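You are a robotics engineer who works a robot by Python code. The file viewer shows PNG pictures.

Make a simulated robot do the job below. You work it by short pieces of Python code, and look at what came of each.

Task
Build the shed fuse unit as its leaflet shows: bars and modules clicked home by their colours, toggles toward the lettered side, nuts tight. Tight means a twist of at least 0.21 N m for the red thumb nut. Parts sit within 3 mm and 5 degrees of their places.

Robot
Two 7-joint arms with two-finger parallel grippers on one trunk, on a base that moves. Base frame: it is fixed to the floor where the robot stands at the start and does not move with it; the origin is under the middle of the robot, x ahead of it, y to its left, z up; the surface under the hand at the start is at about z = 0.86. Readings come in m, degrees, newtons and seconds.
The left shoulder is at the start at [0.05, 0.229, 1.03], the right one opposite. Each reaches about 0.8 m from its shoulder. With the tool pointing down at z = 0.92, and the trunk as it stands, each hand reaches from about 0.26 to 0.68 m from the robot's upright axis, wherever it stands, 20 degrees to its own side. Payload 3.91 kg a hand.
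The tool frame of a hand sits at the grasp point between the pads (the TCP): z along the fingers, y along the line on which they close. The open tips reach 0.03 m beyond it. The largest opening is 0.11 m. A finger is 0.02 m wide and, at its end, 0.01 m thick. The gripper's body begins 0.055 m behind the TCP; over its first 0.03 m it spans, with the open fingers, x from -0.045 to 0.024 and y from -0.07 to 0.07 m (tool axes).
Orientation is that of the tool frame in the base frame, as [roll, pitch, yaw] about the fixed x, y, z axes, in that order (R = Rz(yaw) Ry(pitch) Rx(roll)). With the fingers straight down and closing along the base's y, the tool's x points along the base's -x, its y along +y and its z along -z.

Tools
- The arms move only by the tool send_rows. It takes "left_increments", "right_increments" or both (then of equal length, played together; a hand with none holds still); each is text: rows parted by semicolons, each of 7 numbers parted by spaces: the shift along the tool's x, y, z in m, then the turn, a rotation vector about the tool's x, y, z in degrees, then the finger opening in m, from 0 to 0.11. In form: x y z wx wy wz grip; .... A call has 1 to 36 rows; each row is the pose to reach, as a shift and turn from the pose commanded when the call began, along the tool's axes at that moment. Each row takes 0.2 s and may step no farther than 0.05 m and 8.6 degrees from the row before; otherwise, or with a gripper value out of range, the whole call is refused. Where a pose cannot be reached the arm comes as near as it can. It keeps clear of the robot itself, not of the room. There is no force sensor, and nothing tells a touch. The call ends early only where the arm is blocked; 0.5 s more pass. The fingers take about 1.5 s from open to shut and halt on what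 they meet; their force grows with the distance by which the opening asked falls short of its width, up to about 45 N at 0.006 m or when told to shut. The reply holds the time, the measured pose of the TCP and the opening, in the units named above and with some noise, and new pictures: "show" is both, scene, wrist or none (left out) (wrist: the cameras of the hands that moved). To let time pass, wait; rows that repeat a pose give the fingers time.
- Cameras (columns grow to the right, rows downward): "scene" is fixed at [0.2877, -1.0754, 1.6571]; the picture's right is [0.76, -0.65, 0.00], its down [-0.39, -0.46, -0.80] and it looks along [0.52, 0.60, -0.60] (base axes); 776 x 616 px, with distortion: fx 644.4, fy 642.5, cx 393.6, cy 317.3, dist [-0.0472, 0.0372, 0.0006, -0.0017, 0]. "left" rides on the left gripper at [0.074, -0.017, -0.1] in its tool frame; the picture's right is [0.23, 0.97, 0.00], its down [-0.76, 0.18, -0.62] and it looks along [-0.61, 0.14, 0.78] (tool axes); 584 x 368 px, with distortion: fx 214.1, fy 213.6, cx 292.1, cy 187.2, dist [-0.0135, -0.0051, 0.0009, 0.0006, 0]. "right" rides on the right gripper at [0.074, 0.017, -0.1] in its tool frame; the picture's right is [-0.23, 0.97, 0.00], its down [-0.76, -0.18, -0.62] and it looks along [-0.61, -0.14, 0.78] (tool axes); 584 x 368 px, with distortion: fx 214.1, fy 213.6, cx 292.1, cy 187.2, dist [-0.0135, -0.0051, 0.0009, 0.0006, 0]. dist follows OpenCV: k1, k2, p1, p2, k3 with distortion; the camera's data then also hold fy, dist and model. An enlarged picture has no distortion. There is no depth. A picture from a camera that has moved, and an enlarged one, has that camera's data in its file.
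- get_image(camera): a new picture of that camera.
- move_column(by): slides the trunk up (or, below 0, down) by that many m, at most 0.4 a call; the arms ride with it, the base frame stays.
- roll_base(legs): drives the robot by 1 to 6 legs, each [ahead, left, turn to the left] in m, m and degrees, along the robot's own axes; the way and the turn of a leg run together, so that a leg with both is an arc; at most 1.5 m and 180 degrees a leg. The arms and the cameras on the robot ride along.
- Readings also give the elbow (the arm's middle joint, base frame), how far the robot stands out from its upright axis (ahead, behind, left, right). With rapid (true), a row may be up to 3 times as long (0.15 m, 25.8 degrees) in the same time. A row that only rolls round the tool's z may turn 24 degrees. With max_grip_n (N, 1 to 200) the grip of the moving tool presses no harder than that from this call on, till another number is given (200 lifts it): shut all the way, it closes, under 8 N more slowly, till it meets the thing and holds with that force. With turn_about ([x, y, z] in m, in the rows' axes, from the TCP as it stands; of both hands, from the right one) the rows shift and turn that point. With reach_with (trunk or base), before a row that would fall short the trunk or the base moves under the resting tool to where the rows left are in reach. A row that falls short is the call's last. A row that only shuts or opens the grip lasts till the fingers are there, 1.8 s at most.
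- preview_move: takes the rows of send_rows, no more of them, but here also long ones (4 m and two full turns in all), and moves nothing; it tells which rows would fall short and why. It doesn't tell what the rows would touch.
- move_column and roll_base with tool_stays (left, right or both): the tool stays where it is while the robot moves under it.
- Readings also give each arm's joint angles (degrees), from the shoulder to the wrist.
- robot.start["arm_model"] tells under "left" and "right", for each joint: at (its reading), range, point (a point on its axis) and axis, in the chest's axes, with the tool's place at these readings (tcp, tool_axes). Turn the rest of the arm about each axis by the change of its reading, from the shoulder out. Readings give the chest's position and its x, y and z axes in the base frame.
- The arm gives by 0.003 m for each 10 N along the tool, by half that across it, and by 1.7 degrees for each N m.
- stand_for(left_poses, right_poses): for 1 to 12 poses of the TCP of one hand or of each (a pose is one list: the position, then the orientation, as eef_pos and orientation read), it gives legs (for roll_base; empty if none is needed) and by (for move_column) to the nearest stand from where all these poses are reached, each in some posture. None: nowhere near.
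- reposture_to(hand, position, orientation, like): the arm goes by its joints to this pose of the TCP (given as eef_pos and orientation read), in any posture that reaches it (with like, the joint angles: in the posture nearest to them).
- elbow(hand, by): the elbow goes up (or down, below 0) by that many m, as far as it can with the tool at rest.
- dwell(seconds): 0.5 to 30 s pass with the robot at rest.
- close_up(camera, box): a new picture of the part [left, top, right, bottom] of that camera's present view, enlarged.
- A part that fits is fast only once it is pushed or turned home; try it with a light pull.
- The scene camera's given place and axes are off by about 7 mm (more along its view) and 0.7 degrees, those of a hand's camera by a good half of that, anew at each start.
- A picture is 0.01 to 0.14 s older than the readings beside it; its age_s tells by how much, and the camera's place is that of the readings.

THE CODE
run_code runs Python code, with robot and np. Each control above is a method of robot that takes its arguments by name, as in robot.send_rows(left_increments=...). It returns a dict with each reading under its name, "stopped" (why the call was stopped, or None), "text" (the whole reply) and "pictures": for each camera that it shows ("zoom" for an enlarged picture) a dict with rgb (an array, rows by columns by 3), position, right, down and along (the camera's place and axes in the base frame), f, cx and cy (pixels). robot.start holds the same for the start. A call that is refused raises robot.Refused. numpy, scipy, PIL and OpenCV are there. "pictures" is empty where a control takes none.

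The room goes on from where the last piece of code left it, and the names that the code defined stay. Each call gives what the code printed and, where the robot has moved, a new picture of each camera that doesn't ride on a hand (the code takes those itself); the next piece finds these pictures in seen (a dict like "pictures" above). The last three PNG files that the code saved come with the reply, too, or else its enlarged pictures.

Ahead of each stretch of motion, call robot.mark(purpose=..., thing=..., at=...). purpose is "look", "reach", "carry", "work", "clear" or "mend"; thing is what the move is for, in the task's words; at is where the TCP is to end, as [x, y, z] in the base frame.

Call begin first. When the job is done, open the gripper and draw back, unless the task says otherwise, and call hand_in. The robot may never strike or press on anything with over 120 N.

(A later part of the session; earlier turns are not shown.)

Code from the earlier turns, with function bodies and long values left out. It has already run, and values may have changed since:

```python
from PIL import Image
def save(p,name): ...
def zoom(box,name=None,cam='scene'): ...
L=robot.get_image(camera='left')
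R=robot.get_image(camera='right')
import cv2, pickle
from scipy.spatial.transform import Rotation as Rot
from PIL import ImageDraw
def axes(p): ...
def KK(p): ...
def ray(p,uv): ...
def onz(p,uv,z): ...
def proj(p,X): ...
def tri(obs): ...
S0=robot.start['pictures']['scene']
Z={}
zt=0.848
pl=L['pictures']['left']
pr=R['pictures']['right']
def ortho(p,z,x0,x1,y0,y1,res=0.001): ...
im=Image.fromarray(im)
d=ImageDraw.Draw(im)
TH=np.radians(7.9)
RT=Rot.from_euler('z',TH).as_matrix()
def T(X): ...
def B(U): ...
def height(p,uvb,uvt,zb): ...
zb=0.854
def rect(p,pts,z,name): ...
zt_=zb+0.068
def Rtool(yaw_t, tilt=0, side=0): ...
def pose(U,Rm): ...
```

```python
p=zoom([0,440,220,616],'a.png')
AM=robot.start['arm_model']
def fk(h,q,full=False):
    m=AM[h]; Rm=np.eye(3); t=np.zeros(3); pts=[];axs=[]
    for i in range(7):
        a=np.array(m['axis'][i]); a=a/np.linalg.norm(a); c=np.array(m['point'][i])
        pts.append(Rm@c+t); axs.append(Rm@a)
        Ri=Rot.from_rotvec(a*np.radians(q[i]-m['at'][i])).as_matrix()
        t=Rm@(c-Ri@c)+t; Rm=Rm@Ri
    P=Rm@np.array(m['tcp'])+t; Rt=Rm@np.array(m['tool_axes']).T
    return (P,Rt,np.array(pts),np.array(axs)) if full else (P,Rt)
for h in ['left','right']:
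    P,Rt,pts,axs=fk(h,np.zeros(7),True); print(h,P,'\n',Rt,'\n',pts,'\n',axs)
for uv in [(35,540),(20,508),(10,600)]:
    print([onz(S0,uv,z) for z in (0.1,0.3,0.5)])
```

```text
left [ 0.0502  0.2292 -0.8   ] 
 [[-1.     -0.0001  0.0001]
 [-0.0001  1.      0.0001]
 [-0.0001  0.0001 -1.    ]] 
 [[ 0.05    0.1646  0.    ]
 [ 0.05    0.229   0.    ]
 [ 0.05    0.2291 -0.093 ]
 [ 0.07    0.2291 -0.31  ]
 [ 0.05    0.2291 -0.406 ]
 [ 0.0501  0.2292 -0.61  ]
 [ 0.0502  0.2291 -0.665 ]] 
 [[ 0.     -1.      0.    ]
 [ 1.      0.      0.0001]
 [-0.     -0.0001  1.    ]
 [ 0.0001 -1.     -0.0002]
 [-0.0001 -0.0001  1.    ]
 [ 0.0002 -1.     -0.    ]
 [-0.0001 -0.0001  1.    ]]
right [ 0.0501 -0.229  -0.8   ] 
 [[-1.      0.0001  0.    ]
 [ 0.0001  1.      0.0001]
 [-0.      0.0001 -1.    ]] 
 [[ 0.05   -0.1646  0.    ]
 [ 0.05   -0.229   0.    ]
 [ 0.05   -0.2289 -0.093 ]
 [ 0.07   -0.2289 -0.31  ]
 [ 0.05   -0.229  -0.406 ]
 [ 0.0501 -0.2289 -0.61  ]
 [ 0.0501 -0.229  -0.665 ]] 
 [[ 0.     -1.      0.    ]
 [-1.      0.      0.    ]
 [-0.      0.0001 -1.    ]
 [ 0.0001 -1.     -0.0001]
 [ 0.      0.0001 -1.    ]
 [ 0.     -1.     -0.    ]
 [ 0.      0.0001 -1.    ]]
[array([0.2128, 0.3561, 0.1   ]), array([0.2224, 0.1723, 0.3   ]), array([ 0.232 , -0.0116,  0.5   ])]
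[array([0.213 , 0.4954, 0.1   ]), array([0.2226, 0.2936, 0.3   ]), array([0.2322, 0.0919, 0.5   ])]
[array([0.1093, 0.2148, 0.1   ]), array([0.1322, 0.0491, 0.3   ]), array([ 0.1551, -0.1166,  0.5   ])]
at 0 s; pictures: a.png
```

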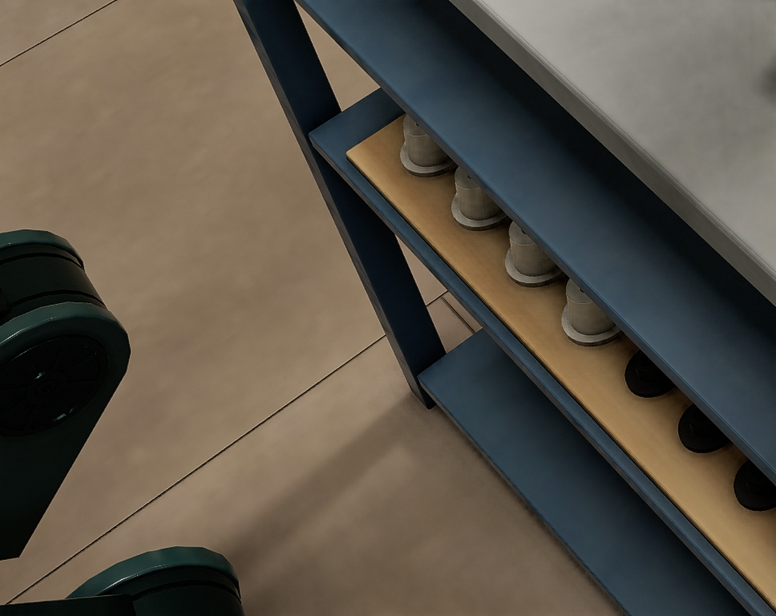

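```python
import time
rs=[robot.get_image(camera='left') for i in range(6)]
for r in rs: print(r['text'][:200].replace('\n',' | '), r['pictures']['left']['position'])
print(rs[0].keys())
for h in ['left','right']:
  for v in [-0.2,-0.336]:
    for u in [0.88,0.90,0.91,0.92,0.93,0.94]:
        r=robot.stand_for(**{h+'_poses':[pose((u,v,0.935),Rtool(95))]})
        lg=r['legs']
        print(h,u,v,lg,r['by'], T([lg[0][0],lg[0][1],0]) if lg else None)
        if lg is None: break
```

```text
taken [0.3711 0.0243 1.2863]
taken [0.3711 0.0243 1.2863]
taken [0.3711 0.0243 1.2863]
taken [0.3711 0.0243 1.2863]
taken [0.3711 0.0243 1.2863]
taken [0.3711 0.0243 1.2863]
dict_keys(['stopped', 'text', 'taken', 'pictures'])
left 0.88 -0.2 None None None
left 0.88 -0.336 [[0.15, -0.45, 0.0], [0.0, 0.0, -60.0]] 0.1 [ 0.0867 -0.4663  0.    ]
left 0.9 -0.336 None None None
right 0.88 -0.2 [[0.6, 0.6, 0.0]] 0.1 [0.6768 0.5118 0.    ]
right 0.9 -0.2 [[0.6, 0.6, 0.0]] 0.1 [0.6768 0.5118 0.    ]
right 0.91 -0.2 [[0.6, 0.6, 0.0]] 0.1 [0.6768 0.5118 0.    ]
right 0.92 -0.2 [[0.6, 0.6, 0.0]] 0.1 [0.6768 0.5118 0.    ]
right 0.93 -0.2 [[0.6, 0.6, 0.0], [0.0, 0.0, 15.0]] 0.1 [0.6768 0.5118 0.    ]
right 0.94 -0.2 [[0.6, 0.6, 0.0], [0.0, 0.0, 15.0]] 0.1 [0.6768 0.5118 0.    ]
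right 0.88 -0.336 [[0.15, -0.45, 0.0], [0.0, 0.0, 90.0]] 0.1 [ 0.0867 -0.4663  0.    ]
right 0.9 -0.336 None None None
at 0 s; pictures: scene
```

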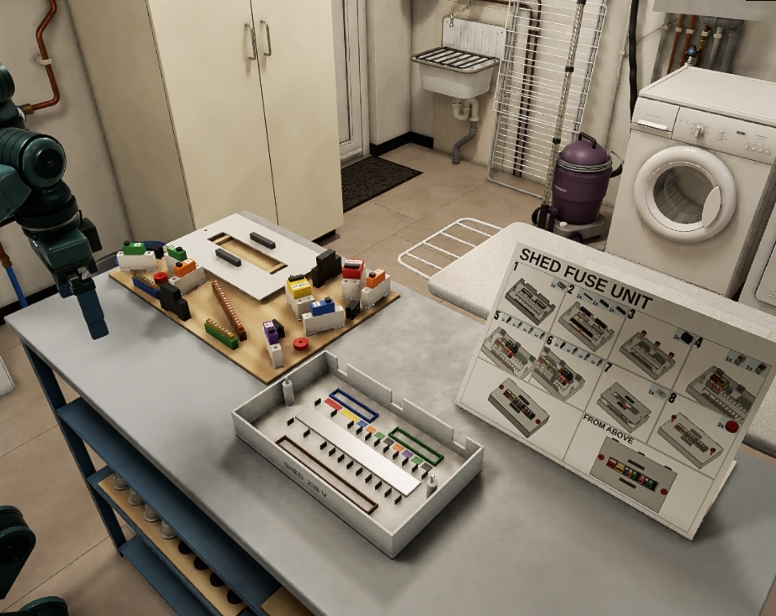

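```python
Z['c1']=zoom([270,385,360,456],'a.png')
Z['c2']=zoom([315,380,405,451],'b.png')
Z['c3']=zoom([365,420,455,491],'c.png')
```

```text
at 0 s; pictures: a.png, b.png, c.png
```

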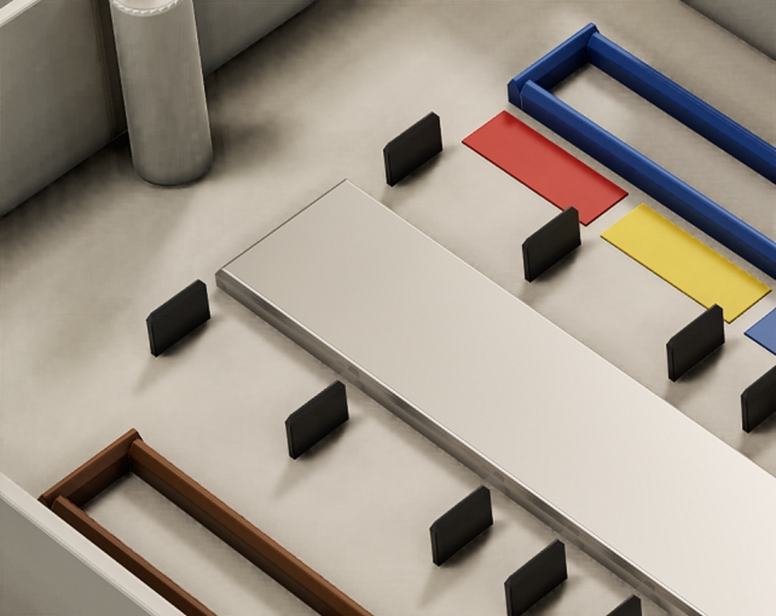

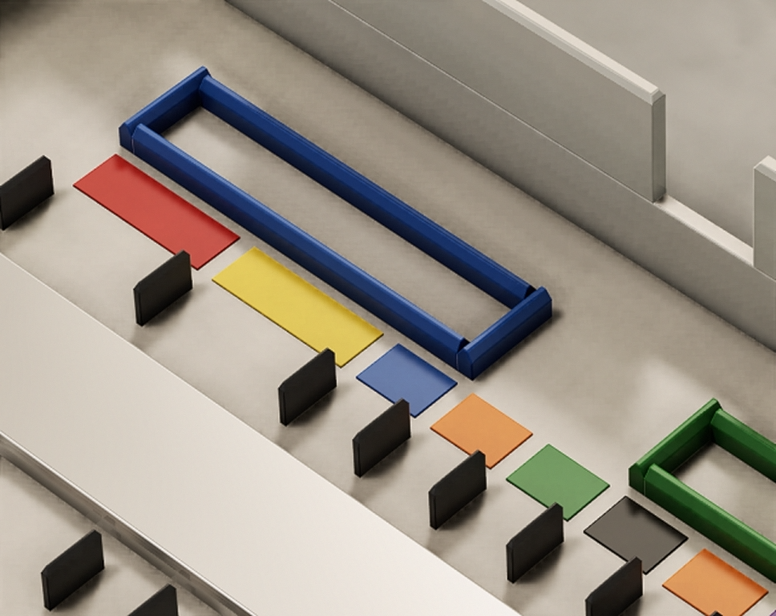

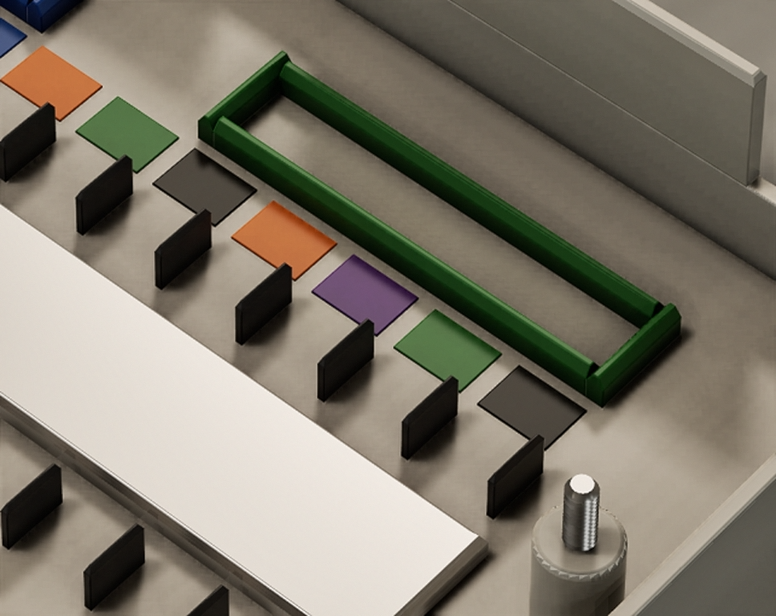

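```python
zf=0.853
def tz(p,uv,z): return T(onz(p,uv,z))
print('near row dividers (near-right bottom corner)')
for p,uv in [('c1',(156,355)),('c1',(294,458)),('c1',(438,565)),('b3',(56,36)),('b3',(104,72)),('b3',(154,109)),('b3',(204,146)),('b3',(256,184)),('b3',(308,223)),('b3',(362,263)),('b3',(417,303))]:
    print(tz(Z[p],uv,zf))
print('far row')
for p,uv in [('c1',(393,185)),('c1',(531,281)),('c1',(675,380)),('c2',(361,475)),('c2',(437,528)),('c2',(514,581)),('c3',(163,287)),('c3',(243,343)),('c3',(325,400)),('c3',(408,458)),('c3',(494,518))]:
    print(tz(Z[p],uv,zf))
print('divider far end',tz(Z['c1'],(442,149),zf),'h',height(Z['c1'],(393,185),(388,152),zf))
print('rail',tz(Z['c1'],(217,283),zf),tz(Z['b3'],(481,264),zf),tz(Z['b3'],(561,188),zf),height(Z['b3'],(481,264),(480,251),zf))
print('blue frame',tz(Z['c2'],(121,144),zf),tz(Z['c2'],(473,379),zf),tz(Z['c2'],(551,313),zf),height(Z['c2'],(473,379),(471,358),zf))
print('green frame',tz(Z['c3'],(199,138),zf),tz(Z['c3'],(603,406),zf),tz(Z['c3'],(681,335),zf))
print('brown frame top corners',tz(Z['c1'],(134,431),zf+.007),tz(Z['c1'],(42,499),zf+.007),tz(Z['b3'],(325,311),zf),tz(Z['b3'],(316,295),zf+.007),tz(Z['b3'],(260,346),zf+.007))
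print('notches',[tz(Z[p],uv,0.903) for p,uv in [('b1',(622,67)),('b1',(678,107)),('b2',(203,2)),('b2',(268,48)),('b2',(543,213)),('b2',(617,263))]])
print('notch depth',height(Z['b2'],(538,286),(541,217),0.883))
print('bar green',tz(Z['tm'],(261,480),zb),tz(Z['tm'],(291,461),zb),tz(Z['tm'],(97,372),zb))
print('bar brown',tz(Z['tm'],(305,426),zb),tz(Z['tm'],(341,416),zb),tz(Z['tm'],(135,128),zb))
print('module blue feet',[tz(Z['tr'],uv,zb) for uv in [(196,595),(262,582),(369,555),(433,540)]],height(Z['tr'],(262,582),(261,568),zb))
print('grommet3',[tz(Z['tr'],uv,zb) for uv in [(438,483),(452,486),(469,490),(484,494),(526,447)]],height(Z['tr'],(484,494),(480,426),zb))
```

```text
near row dividers (near-right bottom corner)
[ 0.5883 -0.4702  0.853 ]
[ 0.5879 -0.5106  0.853 ]
[ 0.5877 -0.551   0.853 ]
[ 0.588  -0.5712  0.853 ]
[ 0.5877 -0.5914  0.853 ]
[ 0.5877 -0.6119  0.853 ]
[ 0.5876 -0.632   0.853 ]
[ 0.5876 -0.6522  0.853 ]
[ 0.5874 -0.6723  0.853 ]
[ 0.5873 -0.6926  0.853 ]
[ 0.5874 -0.7127  0.853 ]
far row
[ 0.6512 -0.4709  0.853 ]
[ 0.651  -0.5113  0.853 ]
[ 0.6509 -0.5516  0.853 ]
[ 0.6509 -0.5717  0.853 ]
[ 0.6508 -0.592   0.853 ]
[ 0.6507 -0.6121  0.853 ]
[ 0.651  -0.6323  0.853 ]
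[ 0.6507 -0.6525  0.853 ]
[ 0.6506 -0.6728  0.853 ]
[ 0.6504 -0.6929  0.853 ]
[ 0.6503 -0.7133  0.853 ]
divider far end [ 0.665  -0.4709  0.853 ] h 0.00940847981492443
rail [ 0.6092 -0.4646  0.853 ] [ 0.6087 -0.7175  0.853 ] [ 0.6433 -0.7177  0.853 ] 0.005672002151628441
blue frame [ 0.684  -0.4711  0.853 ] [ 0.6837 -0.5707  0.853 ] [ 0.7071 -0.5702  0.853 ] 0.005927230272562367
green frame [ 0.6833 -0.6125  0.853 ] [ 0.6834 -0.7122  0.853 ] [ 0.7062 -0.7127  0.853 ]
brown frame top corners [ 0.5684 -0.4876  0.86  ] [ 0.5455 -0.4876  0.86  ] [ 0.5689 -0.6956  0.853 ] [ 0.5674 -0.6939  0.86  ] [ 0.5455 -0.6937  0.86  ]
notches [array([ 0.7305, -0.4486,  0.903 ]), array([ 0.7285, -0.4761,  0.903 ]), array([ 0.7303, -0.5789,  0.903 ]), array([ 0.7282, -0.607 ,  0.903 ]), array([ 0.7293, -0.7102,  0.903 ]), array([ 0.7278, -0.7375,  0.903 ])]
notch depth 0.028668727182438403
bar green [ 0.6504 -0.2406  0.854 ] [ 0.6629 -0.2401  0.854 ] [ 0.649  -0.1531  0.854 ]
bar brown [ 0.6773 -0.229   0.854 ] [ 0.6885 -0.2338  0.854 ] [ 0.7445 -0.043   0.854 ]
module blue feet [array([ 0.7723, -0.3149,  0.854 ]), array([ 0.7911, -0.326 ,  0.854 ]), array([ 0.8241, -0.342 ,  0.854 ]), array([ 0.8437, -0.3522,  0.854 ])] 0.005809890085136438
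grommet3 [array([ 0.867 , -0.3315,  0.854 ]), array([ 0.8689, -0.3362,  0.854 ]), array([ 0.8711, -0.342 ,  0.854 ]), array([ 0.8728, -0.3473,  0.854 ]), array([ 0.9012, -0.3397,  0.854 ])] 0.028332474547024034
at 0 s; pictures: none, as the robot has not moved
```

```python
Z['fL1']=zoom([60,110,230,230],'a.png','left')
Z['fL2']=zoom([330,150,500,270],'b.png','left')
Z['fS']=zoom([30,230,160,345],'c.png')
```

```text
at 0 s; pictures: a.png, b.png, c.png
```

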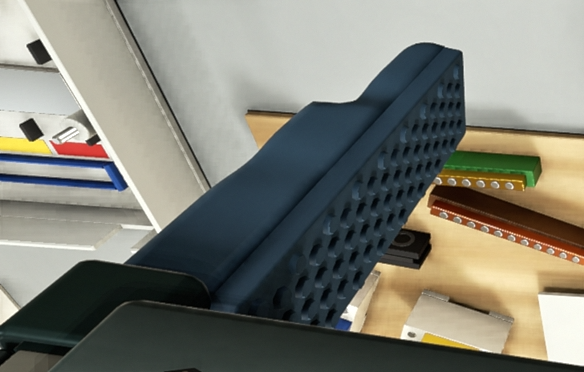

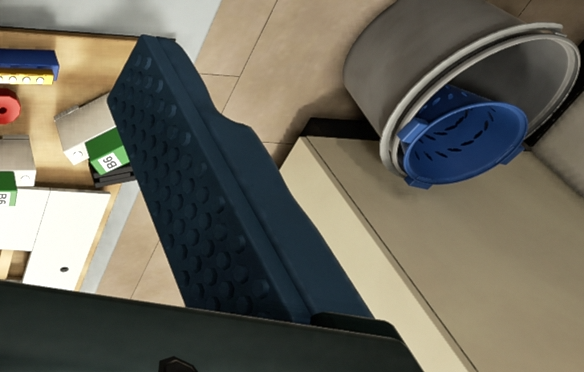

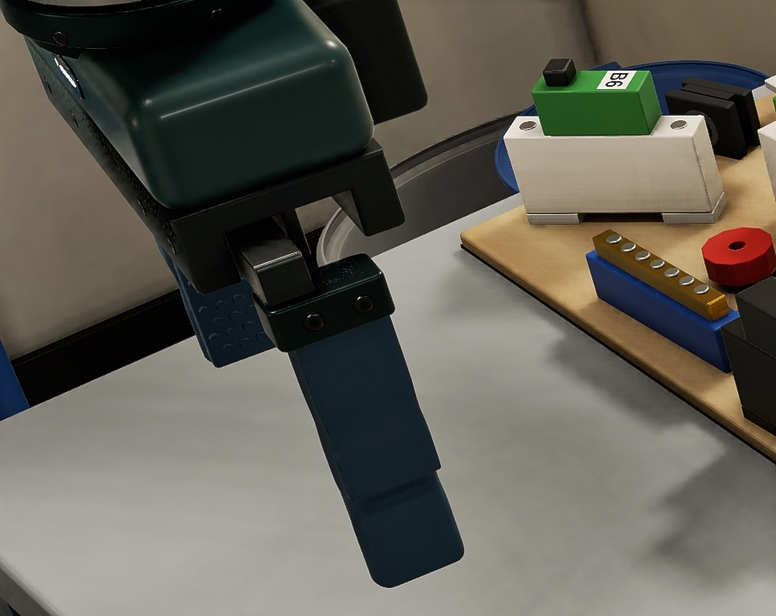

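```python
st=robot.start
def toolpose(r,h):
    return np.array(r[h+'_eef_pos']),Rot.from_euler('xyz',r[h+'_orientation'],degrees=True).as_matrix()
PL,RL=fk('left',AM['left']['at']); PL=PL+[0,0,1.03]
PR,RR=fk('right',AM['right']['at']); PR=PR+[0,0,1.03]
print('cam in tool L',(np.array(pl['position'])-PL)@RL, axes(pl)@RL)
print('cam in tool R',(np.array(pr['position'])-PR)@RR, axes(pr)@RR)
def ontool(p,uv,P,Rm,ax,val):
    o,v=ray(p,uv); o=(o-P)@Rm; v=v@Rm; return (o+v*(val-o[ax])/v[ax])*1000
print('finger A inner face y=-55')
for uv in [(463,52),(465,127),(340,320),(240,313)]: print(ontool(Z['fL1'],uv,PL,RL,1,-0.055))
print('finger A side x=10')
for uv in [(463,52),(446,47),(420,42),(400,52),(360,98),(313,102),(258,158),(213,185),(128,263),(240,313)]: print(ontool(Z['fL1'],uv,PL,RL,0,0.010))
print('finger B inner face y=55')
for uv in [(140,37),(107,99),(185,305),(283,320)]: print(ontool(Z['fL2'],uv,PL,RL,1,0.055))
print('finger B side')
for uv in [(140,37),(175,40),(215,110),(250,127),(283,185),(372,316)]: print(ontool(Z['fL2'],uv,PL,RL,0,0.010))
```

```text
cam in tool L [ 0.074  -0.0168 -0.1   ] [[ 0.2278  0.9737 -0.0015]
 [-0.7617  0.1773 -0.6232]
 [-0.6065  0.1431  0.7821]]
cam in tool R [ 0.074   0.0161 -0.1008] [[-0.227   0.9739 -0.0001]
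 [-0.7615 -0.1776 -0.6234]
 [-0.6071 -0.1415  0.7819]]
finger A inner face y=-55
[ 19.0665 -55.       9.8593]
[  4.1075 -55.       9.2967]
[  2.0544 -55.     -39.789 ]
[ 18.6704 -55.     -54.6835]
finger A side x=10
[ 10.     -61.3078  27.9806]
[ 10.     -64.8926  28.6016]
[ 10.     -69.9307  28.3781]
[ 10.     -71.4267  22.3474]
[ 10.     -70.2297   2.7523]
[ 10.     -75.8434  -1.3436]
[ 10.     -74.7771 -18.8595]
[ 10.     -76.2937 -26.4803]
[ 10.     -75.7901 -42.7222]
[ 10.     -60.9891 -47.5874]
finger B inner face y=55
[ 6.5626 55.     33.0572]
[-12.6169  55.      33.2134]
[-13.2332  55.     -28.5778]
[  5.8391  55.     -44.2702]
finger B side
[10.     51.3434 26.2782]
[10.     60.7537 28.4295]
[10.     60.3212  2.0199]
[10.     66.4325 -1.6298]
[ 10.      65.5094 -17.9699]
[ 10.      66.6261 -44.5679]
at 0 s; pictures: none, as the robot has not moved
```

```python
TH=np.radians(7.7); RT=Rot.from_euler('z',TH).as_matrix()
def Rx(a): c,s=np.cos(a),np.sin(a); return np.array([[1,0,0],[0,c,-s],[0,s,c]])
def Ry(a): c,s=np.cos(a),np.sin(a); return np.array([[c,0,s],[0,1,0],[-s,0,c]])
def Rz(a): c,s=np.cos(a),np.sin(a); return np.array([[c,-s,0],[s,c,0],[0,0,1]])
RNG=np.array(AM['left']['range'])
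R0=np.diag([-1.,1,-1]); SH=np.array([0.05,0.229,0])
def fkL(q):
    q=np.radians(q); A=Ry(-q[0])@Rx(q[1])@Rz(q[2]); E=SH+A@[0.02,0,-0.31]; A4=A@Ry(-q[3]); W=E+A4@[-0.02,0,-0.30]
    A7=A4@Rz(q[4])@Ry(-q[5])@Rz(q[6]); return W+A7@[0,0,-0.19],A7@R0,E
print(fkL(AM['left']['at']))
def ikL(P,Rm,psi):
    # chest frame; psi = swivel angle (0: elbow down)
    W=P-0.19*Rm[:,2]; d=W-SH; D=np.linalg.norm(d)
    a=np.hypot(.02,.31); b=np.hypot(.02,.30)
    if D>a+b-1e-4: return []
    g=np.arccos((D*D-a*a-b*b)/(2*a*b)); q4=g+np.arctan(.02/.31)+np.arctan(.02/.30)
    e0=np.array([.02,0,-.31]); w0=e0+Ry(-q4)@[-.02,0,-.3]
    n=d/D; dn=np.array([0,0,-1.])+n[2]*n; dn/=np.linalg.norm(dn); s=np.cos(psi)*dn+np.sin(psi)*np.cross(n,dn)
    n0=w0/D; s0=e0-(e0@n0)*n0; s0/=np.linalg.norm(s0)
    A=np.c_[n,s,np.cross(n,s)]@np.c_[n0,s0,np.cross(n0,s0)].T
    out=[]
    for sg in (1,-1):
        q2=np.arcsin(np.clip(-A[1,2],-1,1)); q2=q2 if sg>0 else np.pi-q2; c=np.cos(q2)
        q1=-np.arctan2(A[0,2]/c,A[2,2]/c); q3=np.arctan2(A[1,0]/c,A[1,1]/c)
        Wm=(A@Ry(-q4)).T@Rm@R0
        for s6 in (1,-1):
            bb=s6*np.arccos(np.clip(Wm[2,2],-1,1)); sb=np.sin(bb)
            q5=np.arctan2(Wm[1,2]/sb,Wm[0,2]/sb); q7=np.arctan2(Wm[2,1]/sb,-Wm[2,0]/sb)
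            q=np.degrees([q1,q2,q3,q4,q5,-bb,q7]); out.append(q)
    return out
def margin(q): 
    m=np.minimum(q-RNG[:,0],RNG[:,1]-q); return m.min()
def to_chest(stand,U,Rm):
    u,v,hd,z=stand; Rc=RT@Rz(np.radians(hd)); return Rc.T@(B(U)-B([u,v,z])),Rc.T@Rm
def feas(stand,U,Rm,branch=None):
    P,Rc=to_chest(stand,U,Rm); res=[]
    for ps in range(-180,180,10):
        for i,q in enumerate(ikL(P,Rc,np.radians(ps))):
            if margin(q)>3 and (branch is None or i in branch): res.append((ps,i,q))
    return res,np.linalg.norm(P-0.19*Rc[:,2]-SH)
keys={'blue bar':((0.658,0.078,0.895),Rtool(273)),'green1':((0.685,0.155,0.937),Rtool(221)),'green2':((0.739,0.065,0.937),Rtool(6)),'grom1':((0.748,0.17,0.90),Rtool(270,-25)),
 'cover':((0.83,0.0,0.905),Rtool(270,-15)),'orange2':((0.94,-0.336,0.93),Rtool(185,-25)),'red':((0.94,-0.28,0.93),Rtool(214,-25)),'black2':((0.93,-0.2,0.93),Rtool(184,-25)),'blue':((0.811,-0.327,0.937),Rtool(63)),
 'slot1':((0.626,-0.49,0.937),Rtool(270)),'slot10':((0.626,-0.70,0.937),Rtool(270)),'slot10L':((0.626,-0.70,0.937),Rtool(90)),'gbar':((0.695,-0.66,0.895),Rtool(270)),'gromR':((0.729,-0.724,0.92),Rtool(90,-20)),'studR':((0.626,-0.75,0.935),Rtool(180))}
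def summ(res):
    s=''
    for b in range(4):
        ps=[r[0] for r in res if r[1]==b]
        if ps:
            runs=[[ps[0],ps[0]]]
            for p in ps[1:]:
                if p==runs[-1][1]+10: runs[-1][1]=p
                else: runs.append([p,p])
            s+=' b%d:'%b+','.join('%d..%d'%tuple(r) for r in runs)
    return s
for stand in [(0.078,-0.33,-60,1.13),(0.078,-0.38,-45,1.12)]:
    print(stand)
    for k,(U,Rm) in keys.items():
        res,D=feas(stand,U,Rm); print('  %-9s %.3f'%(k,D),summ(res))
print(Rtool(270,-25)[:,2]@RT)
```

```text
(array([0.4451, 0.0411, 0.1563]), array([[-1.    , -0.001 , -0.0002],
       [-0.001 ,  1.    , -0.0002],
       [ 0.0002, -0.0002, -1.    ]]), array([0.2794, 0.2507, 0.2083]))
(0.078, -0.33, -60, 1.13)
  blue bar  0.493  b0:-150..-50,50..60 b1:-150..-120,-70..-50,50..60 b2:-160..-120,50..160 b3:-180..-120,50..170
  green1    0.564  b0:-120..-40,40..40 b1:-120..-40,40..40 b2:-160..-110,40..160 b3:-170..-110,40..140
  green2    0.544  b0:-150..-50 b1:-150..-50,50..50 b2:-160..-120,150..160 b3:-180..-120,50..170
  grom1     0.569  b0:-140..60 b1:-150..0,50..60 b2:-180..-180,-140..-130,0..170 b3:-180..-130,0..0,50..170
  cover     0.570  b0:-140..70 b1:-180..-10,40..70 b2:-140..-140,40..170 b3:-180..-140,40..170
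  orange2   0.566  b0:-160..110 b1:-120..-70,30..110 b2:-160..-160,120..170 b3:-180..-170,120..170
  red       0.577  b0:-140..110 b1:-160..-10,40..110 b2:-180..-180,120..170 b3:-180..-170,120..170
  black2    0.552  b0:-160..90,160..160 b1:-170..-30,30..90,160..160 b2:-160..-150,80..160 b3:-170..-150,80..160
  blue      0.514  b0:-160..-60,60..90 b1:-180..-60,60..90 b2:100..160 b3:-180..-180,100..170
  slot1     0.399  b0:-150..-130 b1:-150..-130,70..100 b2:140..150 b3:100..150
  slot10    0.548  b0:-140..-120,-60..-50,50..50,130..130 b1:-140..-120,-60..-50,50..130
  slot10L   0.548  b0:-140..-120,-60..-50,50..130 b1:-140..-120,-60..-50,50..50,130..130
  gbar      0.564  b0:-140..-10,10..130 b1:-140..-20,20..130
  gromR     0.587  b0:-140..130 b1:-140..-40,10..130
  studR     0.589  b0:-140..140 b1:-140..-20,20..140
(0.078, -0.38, -45, 1.12)
  blue bar  0.507  b0:-160..-50,50..70 b1:-170..-50,50..70 b2:-160..-130,50..160 b3:-180..-130,50..170
  green1    0.579  b0:-160..-30,30..60 b1:-160..-30,40..60 b2:-160..-120,30..160 b3:-160..-120,40..140
  green2    0.563  b0:-160..-40 b1:-180..-40,40..70 b2:-160..-130,150..160 b3:-180..-130,40..170
  grom1     0.586  b0:-180..-180,-140..80,170..170 b1:-180..0,50..80,170..170 b2:-180..-180,50..170 b3:-180..-150,50..170
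  cover     0.592  b0:-140..110 b1:-160..-10,40..110 b2:120..170 b3:-180..-170,120..170
  orange2   0.592  b0:-150..130 b1:30..130
  red       0.603  b0:-140..130 b1:-150..-10,40..130
  black2    0.577  b0:-160..120 b1:-160..-30,40..120 b2:130..160 b3:130..150
  blue      0.541  b0:-160..-50,50..110 b1:-160..-50,50..110 b2:120..160 b3:120..160
  slot1     0.423  b1:70..120 b2:130..140 b3:110..140
  slot10    0.568  b0:40..140 b1:40..140
  slot10L   0.568  b0:40..140 b1:40..140
  gbar      0.585  b0:-140..140 b1:-140..-20,20..140
  gromR     0.609  b0:-140..140 b1:-140..-40,10..140
  studR     0.608  b0:-140..140 b1:-140..-20,20..140
[-0.      0.4226 -0.9063]
at 0 s; pictures: none, as the robot has not moved
```

```python
def best(stand,U,Rm,pr=range(0,141,10)):
    P,Rc=to_chest(stand,U,Rm); b=(-99,None,None)
    for ps in pr:
        s=ikL(P,Rc,np.radians(ps))
        if s:
            q=s[0]; m=np.minimum(q-RNG[:,0],RNG[:,1]-q); m[3]=99; m=min(m.min(),abs(90-q[1]))
            if m>b[0]: b=(m,ps,q)
    return b,np.linalg.norm(P-0.19*Rc[:,2]-SH)
q0=np.array(AM['left']['at']); P,Rm,E=fkL(q0)
for ps in range(-180,180,5):
    s=ikL(P,Rm,np.radians(ps))
    if s and np.abs(s[0]-q0).max()<6: print('now',ps,s[0])
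keys.update({'slot1L':((0.626,-0.49,0.937),Rtool(90)),'slot1up':((0.626,-0.49,1.0),Rtool(90)),'brownb':((0.557,-0.59,0.895),Rtool(90)),'orange1':((0.715,0,0.937),Rtool(95)),'black1':((0.646,-0.054,0.937),Rtool(182)),'blue bar':((0.658,0.078,0.895),Rtool(93)),'nut1':((0.696,0.083,0.887),Rtool(200))})
for stand in [(0.078,-0.33,-60,1.22),(0.078,-0.36,-50,1.2),(0.078,-0.40,-40,1.18),(0.078,-0.30,-70,1.25),(0.078,-0.1,-40,1.18)]:
    print(stand)
    for k,(U,Rm) in keys.items():
        b,D=best(stand,U,Rm); print('  %-9s %.3f m=%.0f psi=%s'%(k,D,b[0],b[1]),None if b[2] is None else b[2].round())
```

```text
now 105 [ 130.5633    7.7058  -88.6305   55.74    122.018  -116.7283   56.3969]
now 110 [ 132.8834    7.6654  -93.381    55.74    125.7805 -114.7579   54.9272]
now 115 [ 135.1915    7.4349  -98.1243   55.74    129.5411 -112.8787   53.342 ]
(0.078, -0.33, -60, 1.22)
  blue bar  0.509 m=15 psi=50 [ -46.   33.   87.   75.   49. -100. -102.]
  green1    0.572 m=15 psi=40 [ -48.   47.  101.   49.   40. -100.   10.]
  green2    0.552 m=8 psi=30 [ -31.   50.   91.   58.   31. -106.  164.]
  grom1     0.586 m=34 psi=0 [-11.  54. 104.  41. -20. -81.  53.]
  cover     0.584 m=25 psi=50 [-18.  63.  54.  42.  33. -90.  85.]
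  orange2   0.577 m=39 psi=30 [ 36.  51.  12.  46.  19. -76.  26.]
  red       0.588 m=36 psi=0 [ 45.  44.  35.  39. -16. -79.  41.]
  black2    0.564 m=36 psi=20 [ 18.  52.  43.  53.  17. -79.   8.]
  blue      0.523 m=20 psi=70 [  9.  70.   1.  70.  68. -93. -76.]
  slot1     0.409 m=4 psi=50 [  19.   48.   -8.  103.   53. -111.  166.]
  slot10    0.556 m=10 psi=40 [  57.   23.  -33.   57.   40. -103.  162.]
  slot10L   0.556 m=38 psi=100 [  85.   34. -101.   57.   94.  -77.   -7.]
  gbar      0.578 m=21 psi=40 [ 56.  26. -30.  45.  39. -94. 150.]
  gromR     0.598 m=53 psi=90 [ 77.  32. -86.  31.  98. -62. -35.]
  studR     0.596 m=37 psi=100 [  84.   19. -100.   33.   97.  -78.   73.]
  slot1L    0.409 m=21 psi=80 [ 38.  69. -44. 103.  74. -90.  -3.]
  slot1up   0.400 m=17 psi=80 [ 52.  73. -50. 106.  81. -96.  -1.]
  brownb    0.440 m=37 psi=100 [  81.   53. -103.   96.   83.  -71.   14.]
  orange1   0.497 m=15 psi=60 [ -51.   44.   79.   79.   60. -100.  -82.]
  black1    0.412 m=11 psi=60 [ -52.   32.   77.  103.   61. -104.   16.]
  nut1      0.541 m=19 psi=50 [-44.  41.  84.  63.  48. -96.   3.]
(0.078, -0.36, -50, 1.2)
  blue bar  0.510 m=17 psi=60 [-49.  45.  75.  74.  58. -97. -96.]
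  green1    0.574 m=17 psi=50 [-46.  58.  86.  48.  50. -98.  14.]
  green2    0.558 m=6 psi=30 [ -17.   58.   75.   56.   31. -107.  166.]
  grom1     0.588 m=32 psi=0 [  6.  58.  83.  39. -20. -82.  54.]
  cover     0.591 m=24 psi=40 [ 15.  65.  30.  37.  24. -91.  81.]
  orange2   0.590 m=42 psi=40 [ 54.  48. -15.  38.  28. -73.  28.]
  red       0.600 m=40 psi=50 [ 60.  50. -29.  29.  29. -75.  55.]
  black2    0.575 m=37 psi=20 [ 36.  50.  23.  47.  17. -78.   8.]
  blue      0.536 m=21 psi=70 [ 43.  66. -33.  65.  69. -94. -78.]
  slot1     0.422 m=2 psi=60 [  39.   51.  -33.  100.   63. -106.  170.]
  slot10    0.568 m=12 psi=40 [  63.   13.  -39.   51.   41. -102.  160.]
  slot10L   0.568 m=36 psi=100 [  87.   22. -101.   51.   96.  -79.  -11.]
  gbar      0.590 m=22 psi=50 [ 66.  19. -46.  38.  49. -91. 150.]
  gromR     0.611 m=36 psi=90 [ 80.  13. -89.  11. 103. -66. -46.]
  studR     0.609 m=26 psi=90 [ 83.   3. -91.  18.  89. -83.  65.]
  slot1L    0.422 m=27 psi=100 [  92.   63. -106.  100.   88.  -76.   -3.]
  slot1up   0.416 m=27 psi=100 [ 105.   63. -111.  102.   95.  -81.   -3.]
  brownb    0.449 m=42 psi=100 [  85.   43. -104.   93.   86.  -73.   11.]
  orange1   0.503 m=13 psi=60 [ -44.   55.   69.   77.   61. -102.  -81.]
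  black1    0.417 m=9 psi=60 [ -48.   44.   70.  101.   63. -106.   18.]
  nut1      0.543 m=21 psi=60 [-44.  52.  71.  62.  58. -94.   8.]
(0.078, -0.4, -40, 1.18)
  blue bar  0.526 m=17 psi=70 [-49.  59.  64.  69.  68. -93. -95.]
  green1    0.592 m=18 psi=50 [-27.  71.  66.  37.  50. -97.  11.]
  green2    0.577 m=8 psi=20 [  14.   63.   51.   46.   21. -107.  160.]
  grom1     0.605 m=26 psi=0 [ 32.  64.  55.  24. -21. -77.  56.]
  cover     0.610 m=31 psi=0 [ 61.  57.  25.  14. -14. -84.  71.]
  orange2   0.608 m=50 psi=60 [ 74.  39. -51.  20.  49. -65.  24.]
  red       0.619 m=-99 psi=None None
  black2    0.594 m=41 psi=30 [ 55.  49.  -5.  35.  27. -73.   8.]
  blue      0.555 m=30 psi=100 [  90.   60. -101.   57.   96.  -80.  -81.]
  slot1     0.434 m=6 psi=60 [  50.   45.  -43.   97.   64. -107.  166.]
  slot10    0.575 m=13 psi=50 [  70.    7.  -51.   47.   51. -100.  159.]
  slot10L   0.575 m=34 psi=110 [  93.   11. -111.   47.  106.  -77.  -16.]
  gbar      0.598 m=25 psi=60 [ 73.  10. -60.  31.  59. -89. 147.]
  gromR     0.621 m=-99 psi=None None
  studR     0.615 m=-99 psi=None None
  slot1L    0.434 m=36 psi=100 [  94.   54. -105.   97.   91.  -78.   -7.]
  slot1up   0.431 m=32 psi=100 [ 104.   54. -107.   98.   97.  -83.   -8.]
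  brownb    0.454 m=40 psi=100 [  88.   35. -104.   92.   88.  -75.    7.]
  orange1   0.522 m=18 psi=70 [-39.  69.  54.  70.  70. -97. -81.]
  black1    0.436 m=15 psi=70 [ -50.   59.   63.   96.   71. -100.   20.]
  nut1      0.560 m=24 psi=70 [-38.  66.  53.  55.  67. -90.   8.]
(0.078, -0.3, -70, 1.25)
  blue bar  0.518 m=18 psi=50 [ -48.   24.   93.   72.   47.  -96. -105.]
  green1    0.579 m=17 psi=30 [-48.  40. 115.  45.  30. -98.   4.]
  green2    0.557 m=11 psi=20 [ -32.   43.  107.   56.   20. -104.  158.]
  grom1     0.593 m=32 psi=20 [-34.  48. 109.  36.  -2. -76.  59.]
  cover     0.587 m=29 psi=50 [-33.  56.  71.  40.  33. -86.  83.]
  orange2   0.574 m=40 psi=20 [ 22.  50.  37.  48.  11. -75.  21.]
  red       0.585 m=38 psi=0 [ 32.  48.  50.  41. -16. -77.  41.]
  black2    0.563 m=39 psi=20 [  2.  50.  61.  53.  17. -76.   7.]
  blue      0.519 m=24 psi=70 [-21.  66.  31.  71.  66. -90. -77.]
  slot1     0.405 m=7 psi=50 [   2.   48.    9.  105.   50. -108.  165.]
  slot10    0.549 m=11 psi=30 [  47.   26.  -15.   60.   30. -104.  159.]
  slot10L   0.549 m=41 psi=100 [ 81.  45. -99.  60.  92. -74.  -5.]
  gbar      0.573 m=21 psi=40 [ 47.  34. -21.  48.  38. -92. 151.]
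  gromR     0.592 m=49 psi=70 [ 63.  41. -56.  36.  77. -65. -33.]
  studR     0.589 m=40 psi=100 [ 80.  32. -98.  39.  95. -75.  77.]
  slot1L    0.405 m=20 psi=70 [  0.  64.  -3. 105.  64. -95.  -6.]
  slot1up   0.390 m=14 psi=70 [   4.   69.    1.  108.   71. -101.   -3.]
  brownb    0.437 m=30 psi=80 [ 42.  60. -57.  96.  67. -83.  11.]
  orange1   0.501 m=13 psi=50 [ -47.   33.   88.   77.   49. -102.  -89.]
  black1    0.417 m=12 psi=60 [ -54.   20.   81.  101.   57. -101.   13.]
  nut1      0.550 m=20 psi=40 [-42.  33.  97.  59.  38. -95.  -3.]
(0.078, -0.1, -40, 1.18)
  blue bar  0.407 m=18 psi=80 [-25.  72.  22. 104.  73. -90. -40.]
  green1    0.439 m=17 psi=80 [-45.  73.  48.  96.  78. -93.  74.]
  green2    0.479 m=16 psi=70 [  20.   71.  -10.   84.   71.  -99. -136.]
  grom1     0.499 m=14 psi=80 [  17.   73.  -18.   78.   53. -101.  122.]
  cover     0.581 m=33 psi=110 [  88.   51. -110.   44.   92.  -82.  124.]
  orange2   0.715 m=-99 psi=None None
  red       0.717 m=-99 psi=None None
  black2    0.642 m=-99 psi=None None
  blue      0.663 m=-99 psi=None None
  slot1     0.647 m=-99 psi=None None
  slot10    0.829 m=-99 psi=None None
  slot10L   0.829 m=-99 psi=None None
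  gbar      0.831 m=-99 psi=None None
  gromR     0.846 m=-99 psi=None None
  studR     0.874 m=-99 psi=None None
  slot1L    0.647 m=-99 psi=None None
  slot1up   0.645 m=-99 psi=None None
  brownb    0.704 m=-99 psi=None None
  orange1   0.457 m=16 psi=80 [ 42.  74. -40.  91.  78. -93. -34.]
  black1    0.398 m=17 psi=80 [ 42.  73. -43. 106.  78. -94.  69.]
  nut1      0.446 m=20 psi=70 [ -6.  66.  11.  94.  67. -95.  59.]
at 0 s; pictures: none, as the robot has not moved
```

```python
LOG=[]
def rd(r):
    LOG.append({k:v for k,v in r.items() if k!='pictures'}); return r
robot.mark(purpose='reach',thing='brown bar',at=[float(x) for x in B((0.717,-0.138,0.893))])
r=rd(robot.move_column(by=0.19)); print(r['text'])
r=rd(robot.roll_base(legs=[[0,0,-54.3]])); print(r['text'])
x,y,hd=r['robot x, y, heading']
tgt=B((0.078,-0.325,0))
d=Rz(np.radians(hd)).T@(tgt-[x,y,0]); print(d)
r=rd(robot.roll_base(legs=[[float(d[0]),float(d[1]),0]])); print(r['text'])
x,y,hd=r['robot x, y, heading']; print(T([x,y,0]),hd-7.7)
```

```text
time: 2.9
left_eef_pos: [0.4459, 0.0411, 1.3756]
left_orientation: [-180.0, 0.0, -179.9]
left_width: 0.11
left_joint angles: [132.3, 7.8, -92.3, 56.0, 124.9, -115.1, 55.4]
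left_elbow: [0.2822, 0.2494, 1.429]
right_eef_pos: [0.4131, -0.2851, 1.3714]
right_orientation: [179.9, 0.0, -180.0]
right_width: 0.11
right_joint angles: [-19.2, 145.5, 41.4, 77.0, -40.1, 106.2, -155.1]
right_elbow: [0.152, -0.3943, 1.4642]
trunk travel left (down, up): [-0.44, 0.063]
robot x, y, heading: [0.0004, -0.0011, 0.0]
stands out: [0.493, 0.295, 0.315, 0.467]
chest position: [-0.0004, 0.0003, 1.2204]
chest axes: [[1.0, 0.0, -0.0002], [0.0, 1.0, 0.0001], [0.0002, -0.0001, 1.0]]
time: 5.7
left_eef_pos: [0.301, -0.3312, 1.3768]
left_orientation: [179.9, -0.1, 126.9]
left_width: 0.11
left_joint angles: [132.3, 7.7, -92.3, 55.9, 124.9, -115.1, 55.3]
left_elbow: [0.3686, -0.0715, 1.4275]
right_eef_pos: [0.0206, -0.5015, 1.3715]
right_orientation: [179.9, -0.1, 127.0]
right_width: 0.11
right_joint angles: [-19.2, 145.6, 41.4, 76.9, -40.0, 106.2, -155.2]
right_elbow: [-0.2261, -0.3581, 1.4632]
trunk travel left (down, up): [-0.44, 0.063]
robot x, y, heading: [0.0021, 0.0022, -53.0]
stands out: [0.492, 0.295, 0.315, 0.466]
chest position: [-0.0004, 0.0005, 1.2204]
chest axes: [[0.6003, -0.7998, -0.0001], [0.7998, 0.6003, -0.0002], [0.0002, 0.0001, 1.0]]
[ 0.3221 -0.094   0.    ]
time: 8.2
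left_eef_pos: [0.4104, -0.6418, 1.3754]
left_orientation: [179.9, -0.1, 126.9]
left_width: 0.11
left_joint angles: [132.3, 7.7, -92.3, 55.9, 124.9, -115.1, 55.4]
left_elbow: [0.4775, -0.3854, 1.4263]
right_eef_pos: [0.1301, -0.8111, 1.3717]
right_orientation: [179.9, -0.1, 126.7]
right_width: 0.11
right_joint angles: [-19.2, 145.6, 41.4, 76.9, -40.0, 106.3, -155.2]
right_elbow: [-0.1123, -0.6653, 1.464]
trunk travel left (down, up): [-0.44, 0.063]
robot x, y, heading: [0.1062, -0.3096, -53.0]
stands out: [0.493, 0.295, 0.315, 0.467]
chest position: [0.1114, -0.3095, 1.2207]
chest axes: [[0.5991, -0.8007, -0.0004], [0.8007, 0.5991, 0.0002], [0.0001, -0.0004, 1.0]]
[ 0.0638 -0.321   0.    ] -60.7
at 8 s; pictures: scene
```

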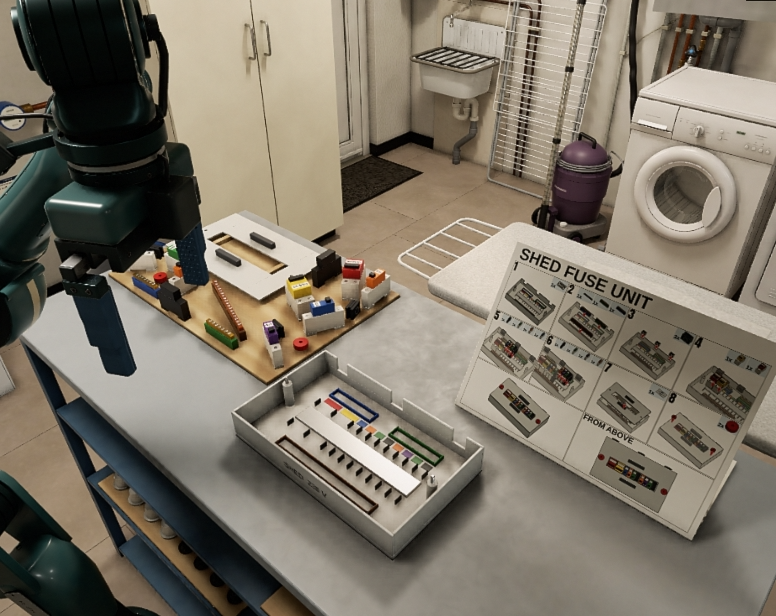

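```python
def snap(cam='left'):
    return robot.get_image(camera=cam)['pictures'][cam]
def up(p,name,k=2):
    im=Image.fromarray(p['rgb']); im.resize((im.size[0]*k,im.size[1]*k),Image.LANCZOS).save(name)
w=snap(); up(w,'a.png'); Z['w1']=w
MNOM_t=np.array([0.074,-0.017,-0.1])
MNOM_R=axes(pl)@RL  # rows: cam axes in tool frame
def tool_from_cam(p):
    Rm=axes(p).T@MNOM_R; return np.array(p['position'])-Rm@MNOM_t,Rm
P,Rm=tool_from_cam(w); print(P,Rot.from_matrix(Rm).as_euler('xyz',degrees=True), r['left_eef_pos'], r['left_orientation'])
Pq,Rq,_=fkL(r['left_joint angles']); print(np.array(r['chest position'])+np.array(r['chest axes']).T@Pq)
print(snap()['position'])
Z['g1']=zoom([40,260,190,390],'b.png')
Z['g2']=zoom([130,180,260,295],'c.png')
```

```text
[ 0.4102 -0.6409  1.3763] [-179.9473    0.069   126.8394] [0.4104, -0.6418, 1.3754] [179.9, -0.1, 126.9]
[ 0.4106 -0.6416  1.376 ]
[ 0.3522 -0.5917  1.4762]
at 8 s; pictures: a.png, b.png, c.png
```

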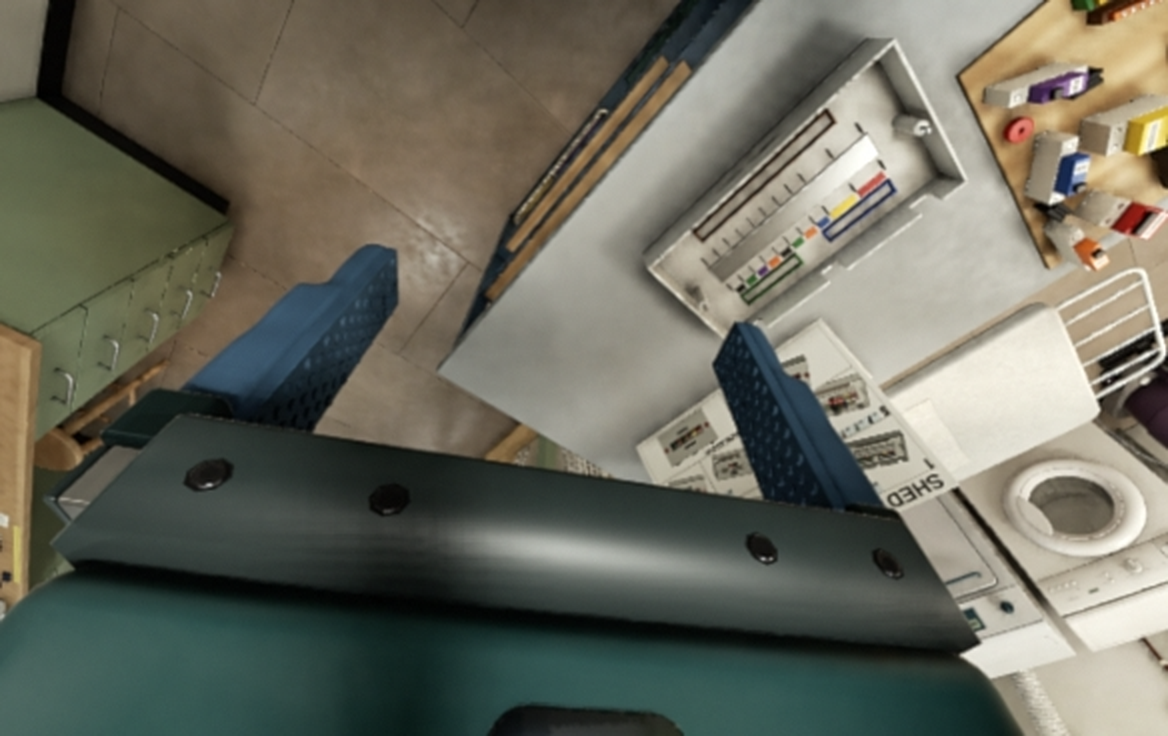

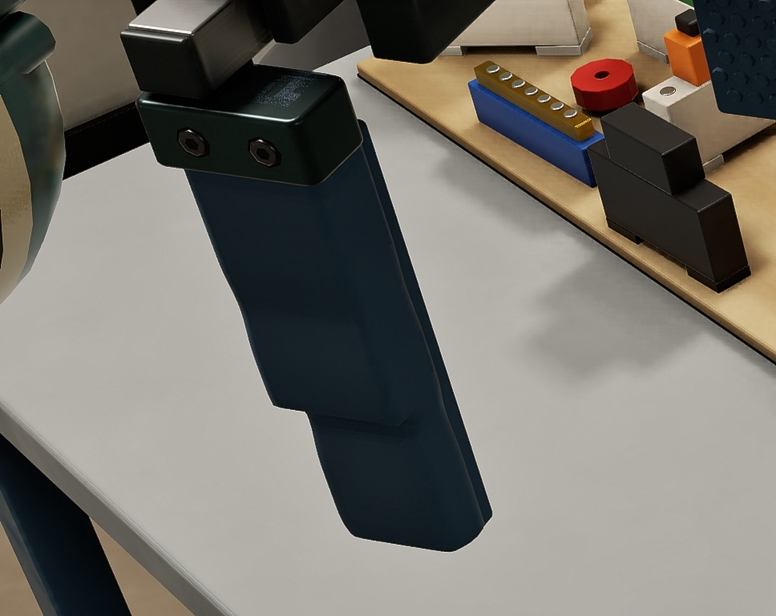

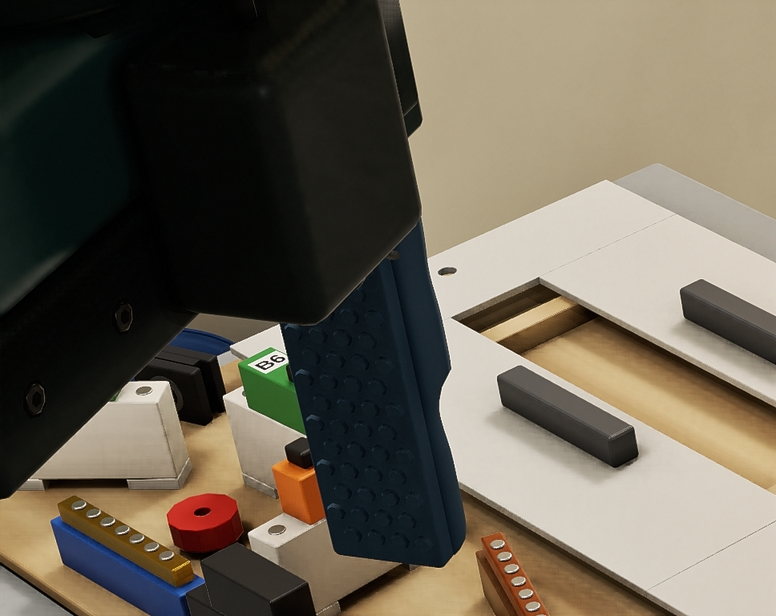

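```python
MNOM_R=axes(w)@Rot.from_euler('xyz',[180,0,126.84],degrees=True).as_matrix()*0+MNOM_R
def Rt_(a):  # a=(yaw,tilt,side) table frame -> base rotation
    return Rtool(*a)
def angles(Rm,near=None):
    M=(RT.T@Rm)@Rx(0)
    # M = Rz(yaw) Rx(180) Ry(t) Rx(s) = Rz(yaw) Ry(-t) Rx(180+s)
    s,t,y=Rot.from_matrix(M).as_euler('xyz',degrees=True)
    s=(s%360)-180
    if near is not None: y=y+360*round((near-y)/360)
    return np.array([y,-t,s])
def meas(p=None):
    p=p or snap(); P,Rm=tool_from_cam(p); return np.r_[T(P),angles(Rm,CMD[3])]
CMD=np.array([0,0,0,120,0,0,0.11]); CMD[:6]=meas(); print(CMD)
def path(wps,vmax=0.042,wmax=7.5,rad=0.04,ease=True,start=None):
    W=[CMD.copy() if start is None else np.array(start,float)]+[np.array(x,float) for x in wps]
    dense=[W[0]]
    n=len(W)
    def cost(a,b): return max(np.linalg.norm((b-a)[:3])/vmax,np.linalg.norm((b-a)[3:6])/wmax,1e-6)
    for i in range(1,n):
        if i<n-1:
            l0=np.linalg.norm((W[i]-W[i-1])[:3]); l1=np.linalg.norm((W[i+1]-W[i])[:3])
            rr=rad[i-1] if isinstance(rad,(list,tuple)) else rad
            f0=min(0.5,rr/max(l0,1e-6)); f1=min(0.5,rr/max(l1,1e-6))
            A=W[i]+(W[i-1]-W[i])*f0; C=W[i]+(W[i+1]-W[i])*f1
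            a0=dense[-1]; dense+= [a0+(A-a0)*t for t in np.linspace(0,1,20)[1:]]
            dense+=[(1-t)**2*A+2*t*(1-t)*W[i]+t*t*C for t in np.linspace(0,1,20)[1:]]
        else:
            a0=dense[-1]; dense+=[a0+(W[i]-a0)*t for t in np.linspace(0,1,20)[1:]]
    dense=np.array(dense); s=np.r_[0,np.cumsum([cost(a,b) for a,b in zip(dense[:-1],dense[1:])])]
    Ltot=s[-1]
    if ease:
        N=1
        while True:
            k=np.arange(N); v=np.minimum(1,np.minimum((k+1)/2.5,(N-k)/3.0))
            if v.sum()>=Ltot: break
            N+=1
        ss=np.cumsum(v)/v.sum()*Ltot
    else:
        N=int(np.ceil(Ltot)); ss=np.arange(1,N+1)/N*Ltot
    return np.array([[np.interp(x,s,dense[:,j]) for j in range(7)] for x in ss])
def rows_text(rows,start=None):
    c=CMD if start is None else start
    P0=B(c[:3]); R0_=Rt_(c[3:6]); out=[]; prev=np.zeros(3)
    for r in rows:
        d=R0_.T@(B(r[:3])-P0); rv=Rot.from_matrix(R0_.T@Rt_(r[3:6])).as_rotvec(); a=np.linalg.norm(rv)
        if a>1e-6:
            c2=[rv*(1+k*2*np.pi/a) for k in (-1,0,1)]; rv=min(c2,key=lambda x:np.linalg.norm(x-prev))
        prev=rv
        out.append('%.5f %.5f %.5f %.3f %.3f %.3f %.4f'%(*d,*np.degrees(rv),min(0.11,max(0,r[6]))))
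    return '; '.join(out)
def preview(rows):
    if len(rows)>36: rows=rows[np.unique(np.linspace(0,len(rows)-1,36).round().astype(int))]
    r=robot.preview_move(left_increments=rows_text(rows)); return r['text']
def send(rows,**kw):
    global CMD,LAST
    rows=np.atleast_2d(np.array(rows,float))
    for i in range(0,len(rows),36):
        ch=rows[i:i+36]
        r=rd(robot.send_rows(left_increments=rows_text(ch),**kw)); LAST=r
        CMD=ch[-1].copy()
        if r['stopped']:
            print('STOPPED',r['text']); return r
    m=meas()
    print('t=%.1f'%r['time'],'meas',m,'err mm/deg',np.r_[(m[:3]-CMD[:3])*1000,m[3:]-CMD[3:6]].round(2),'w',r['left_width'],'q',r['left_joint angles'],'elb',T(r['left_elbow']).round(3),'chest',T(r['chest position']))
    extra=[l for l in r['text'].split('\n') if not any(l.startswith(k) for k in ('time','left_','right_','trunk','robot x','stands','chest'))]
    if extra: print(extra)
    return r
def mark(purpose,thing,U): robot.mark(purpose=purpose,thing=thing,at=[float(x) for x in B(np.array(U)[:3])])
Z['w1a']=zoom([360,40,480,116],'a.png','left'); Z['w1b']=zoom([320,90,440,166],'b.png','left');Z['w1c']=zoom([464,10,584,140],'c.png','left')
rows=path([(0.58,-0.44,1.06,95,0,0,0.11),(0.717,-0.138,0.97,70,0,0,0.04)])
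print(len(rows),preview(rows))
```

```text
[  0.3206  -0.6901   1.3763 119.1394  -0.069    0.0527   0.11  ]
22 every row is in reach
at 8 s; pictures: scene, a.png, b.png, c.png
```

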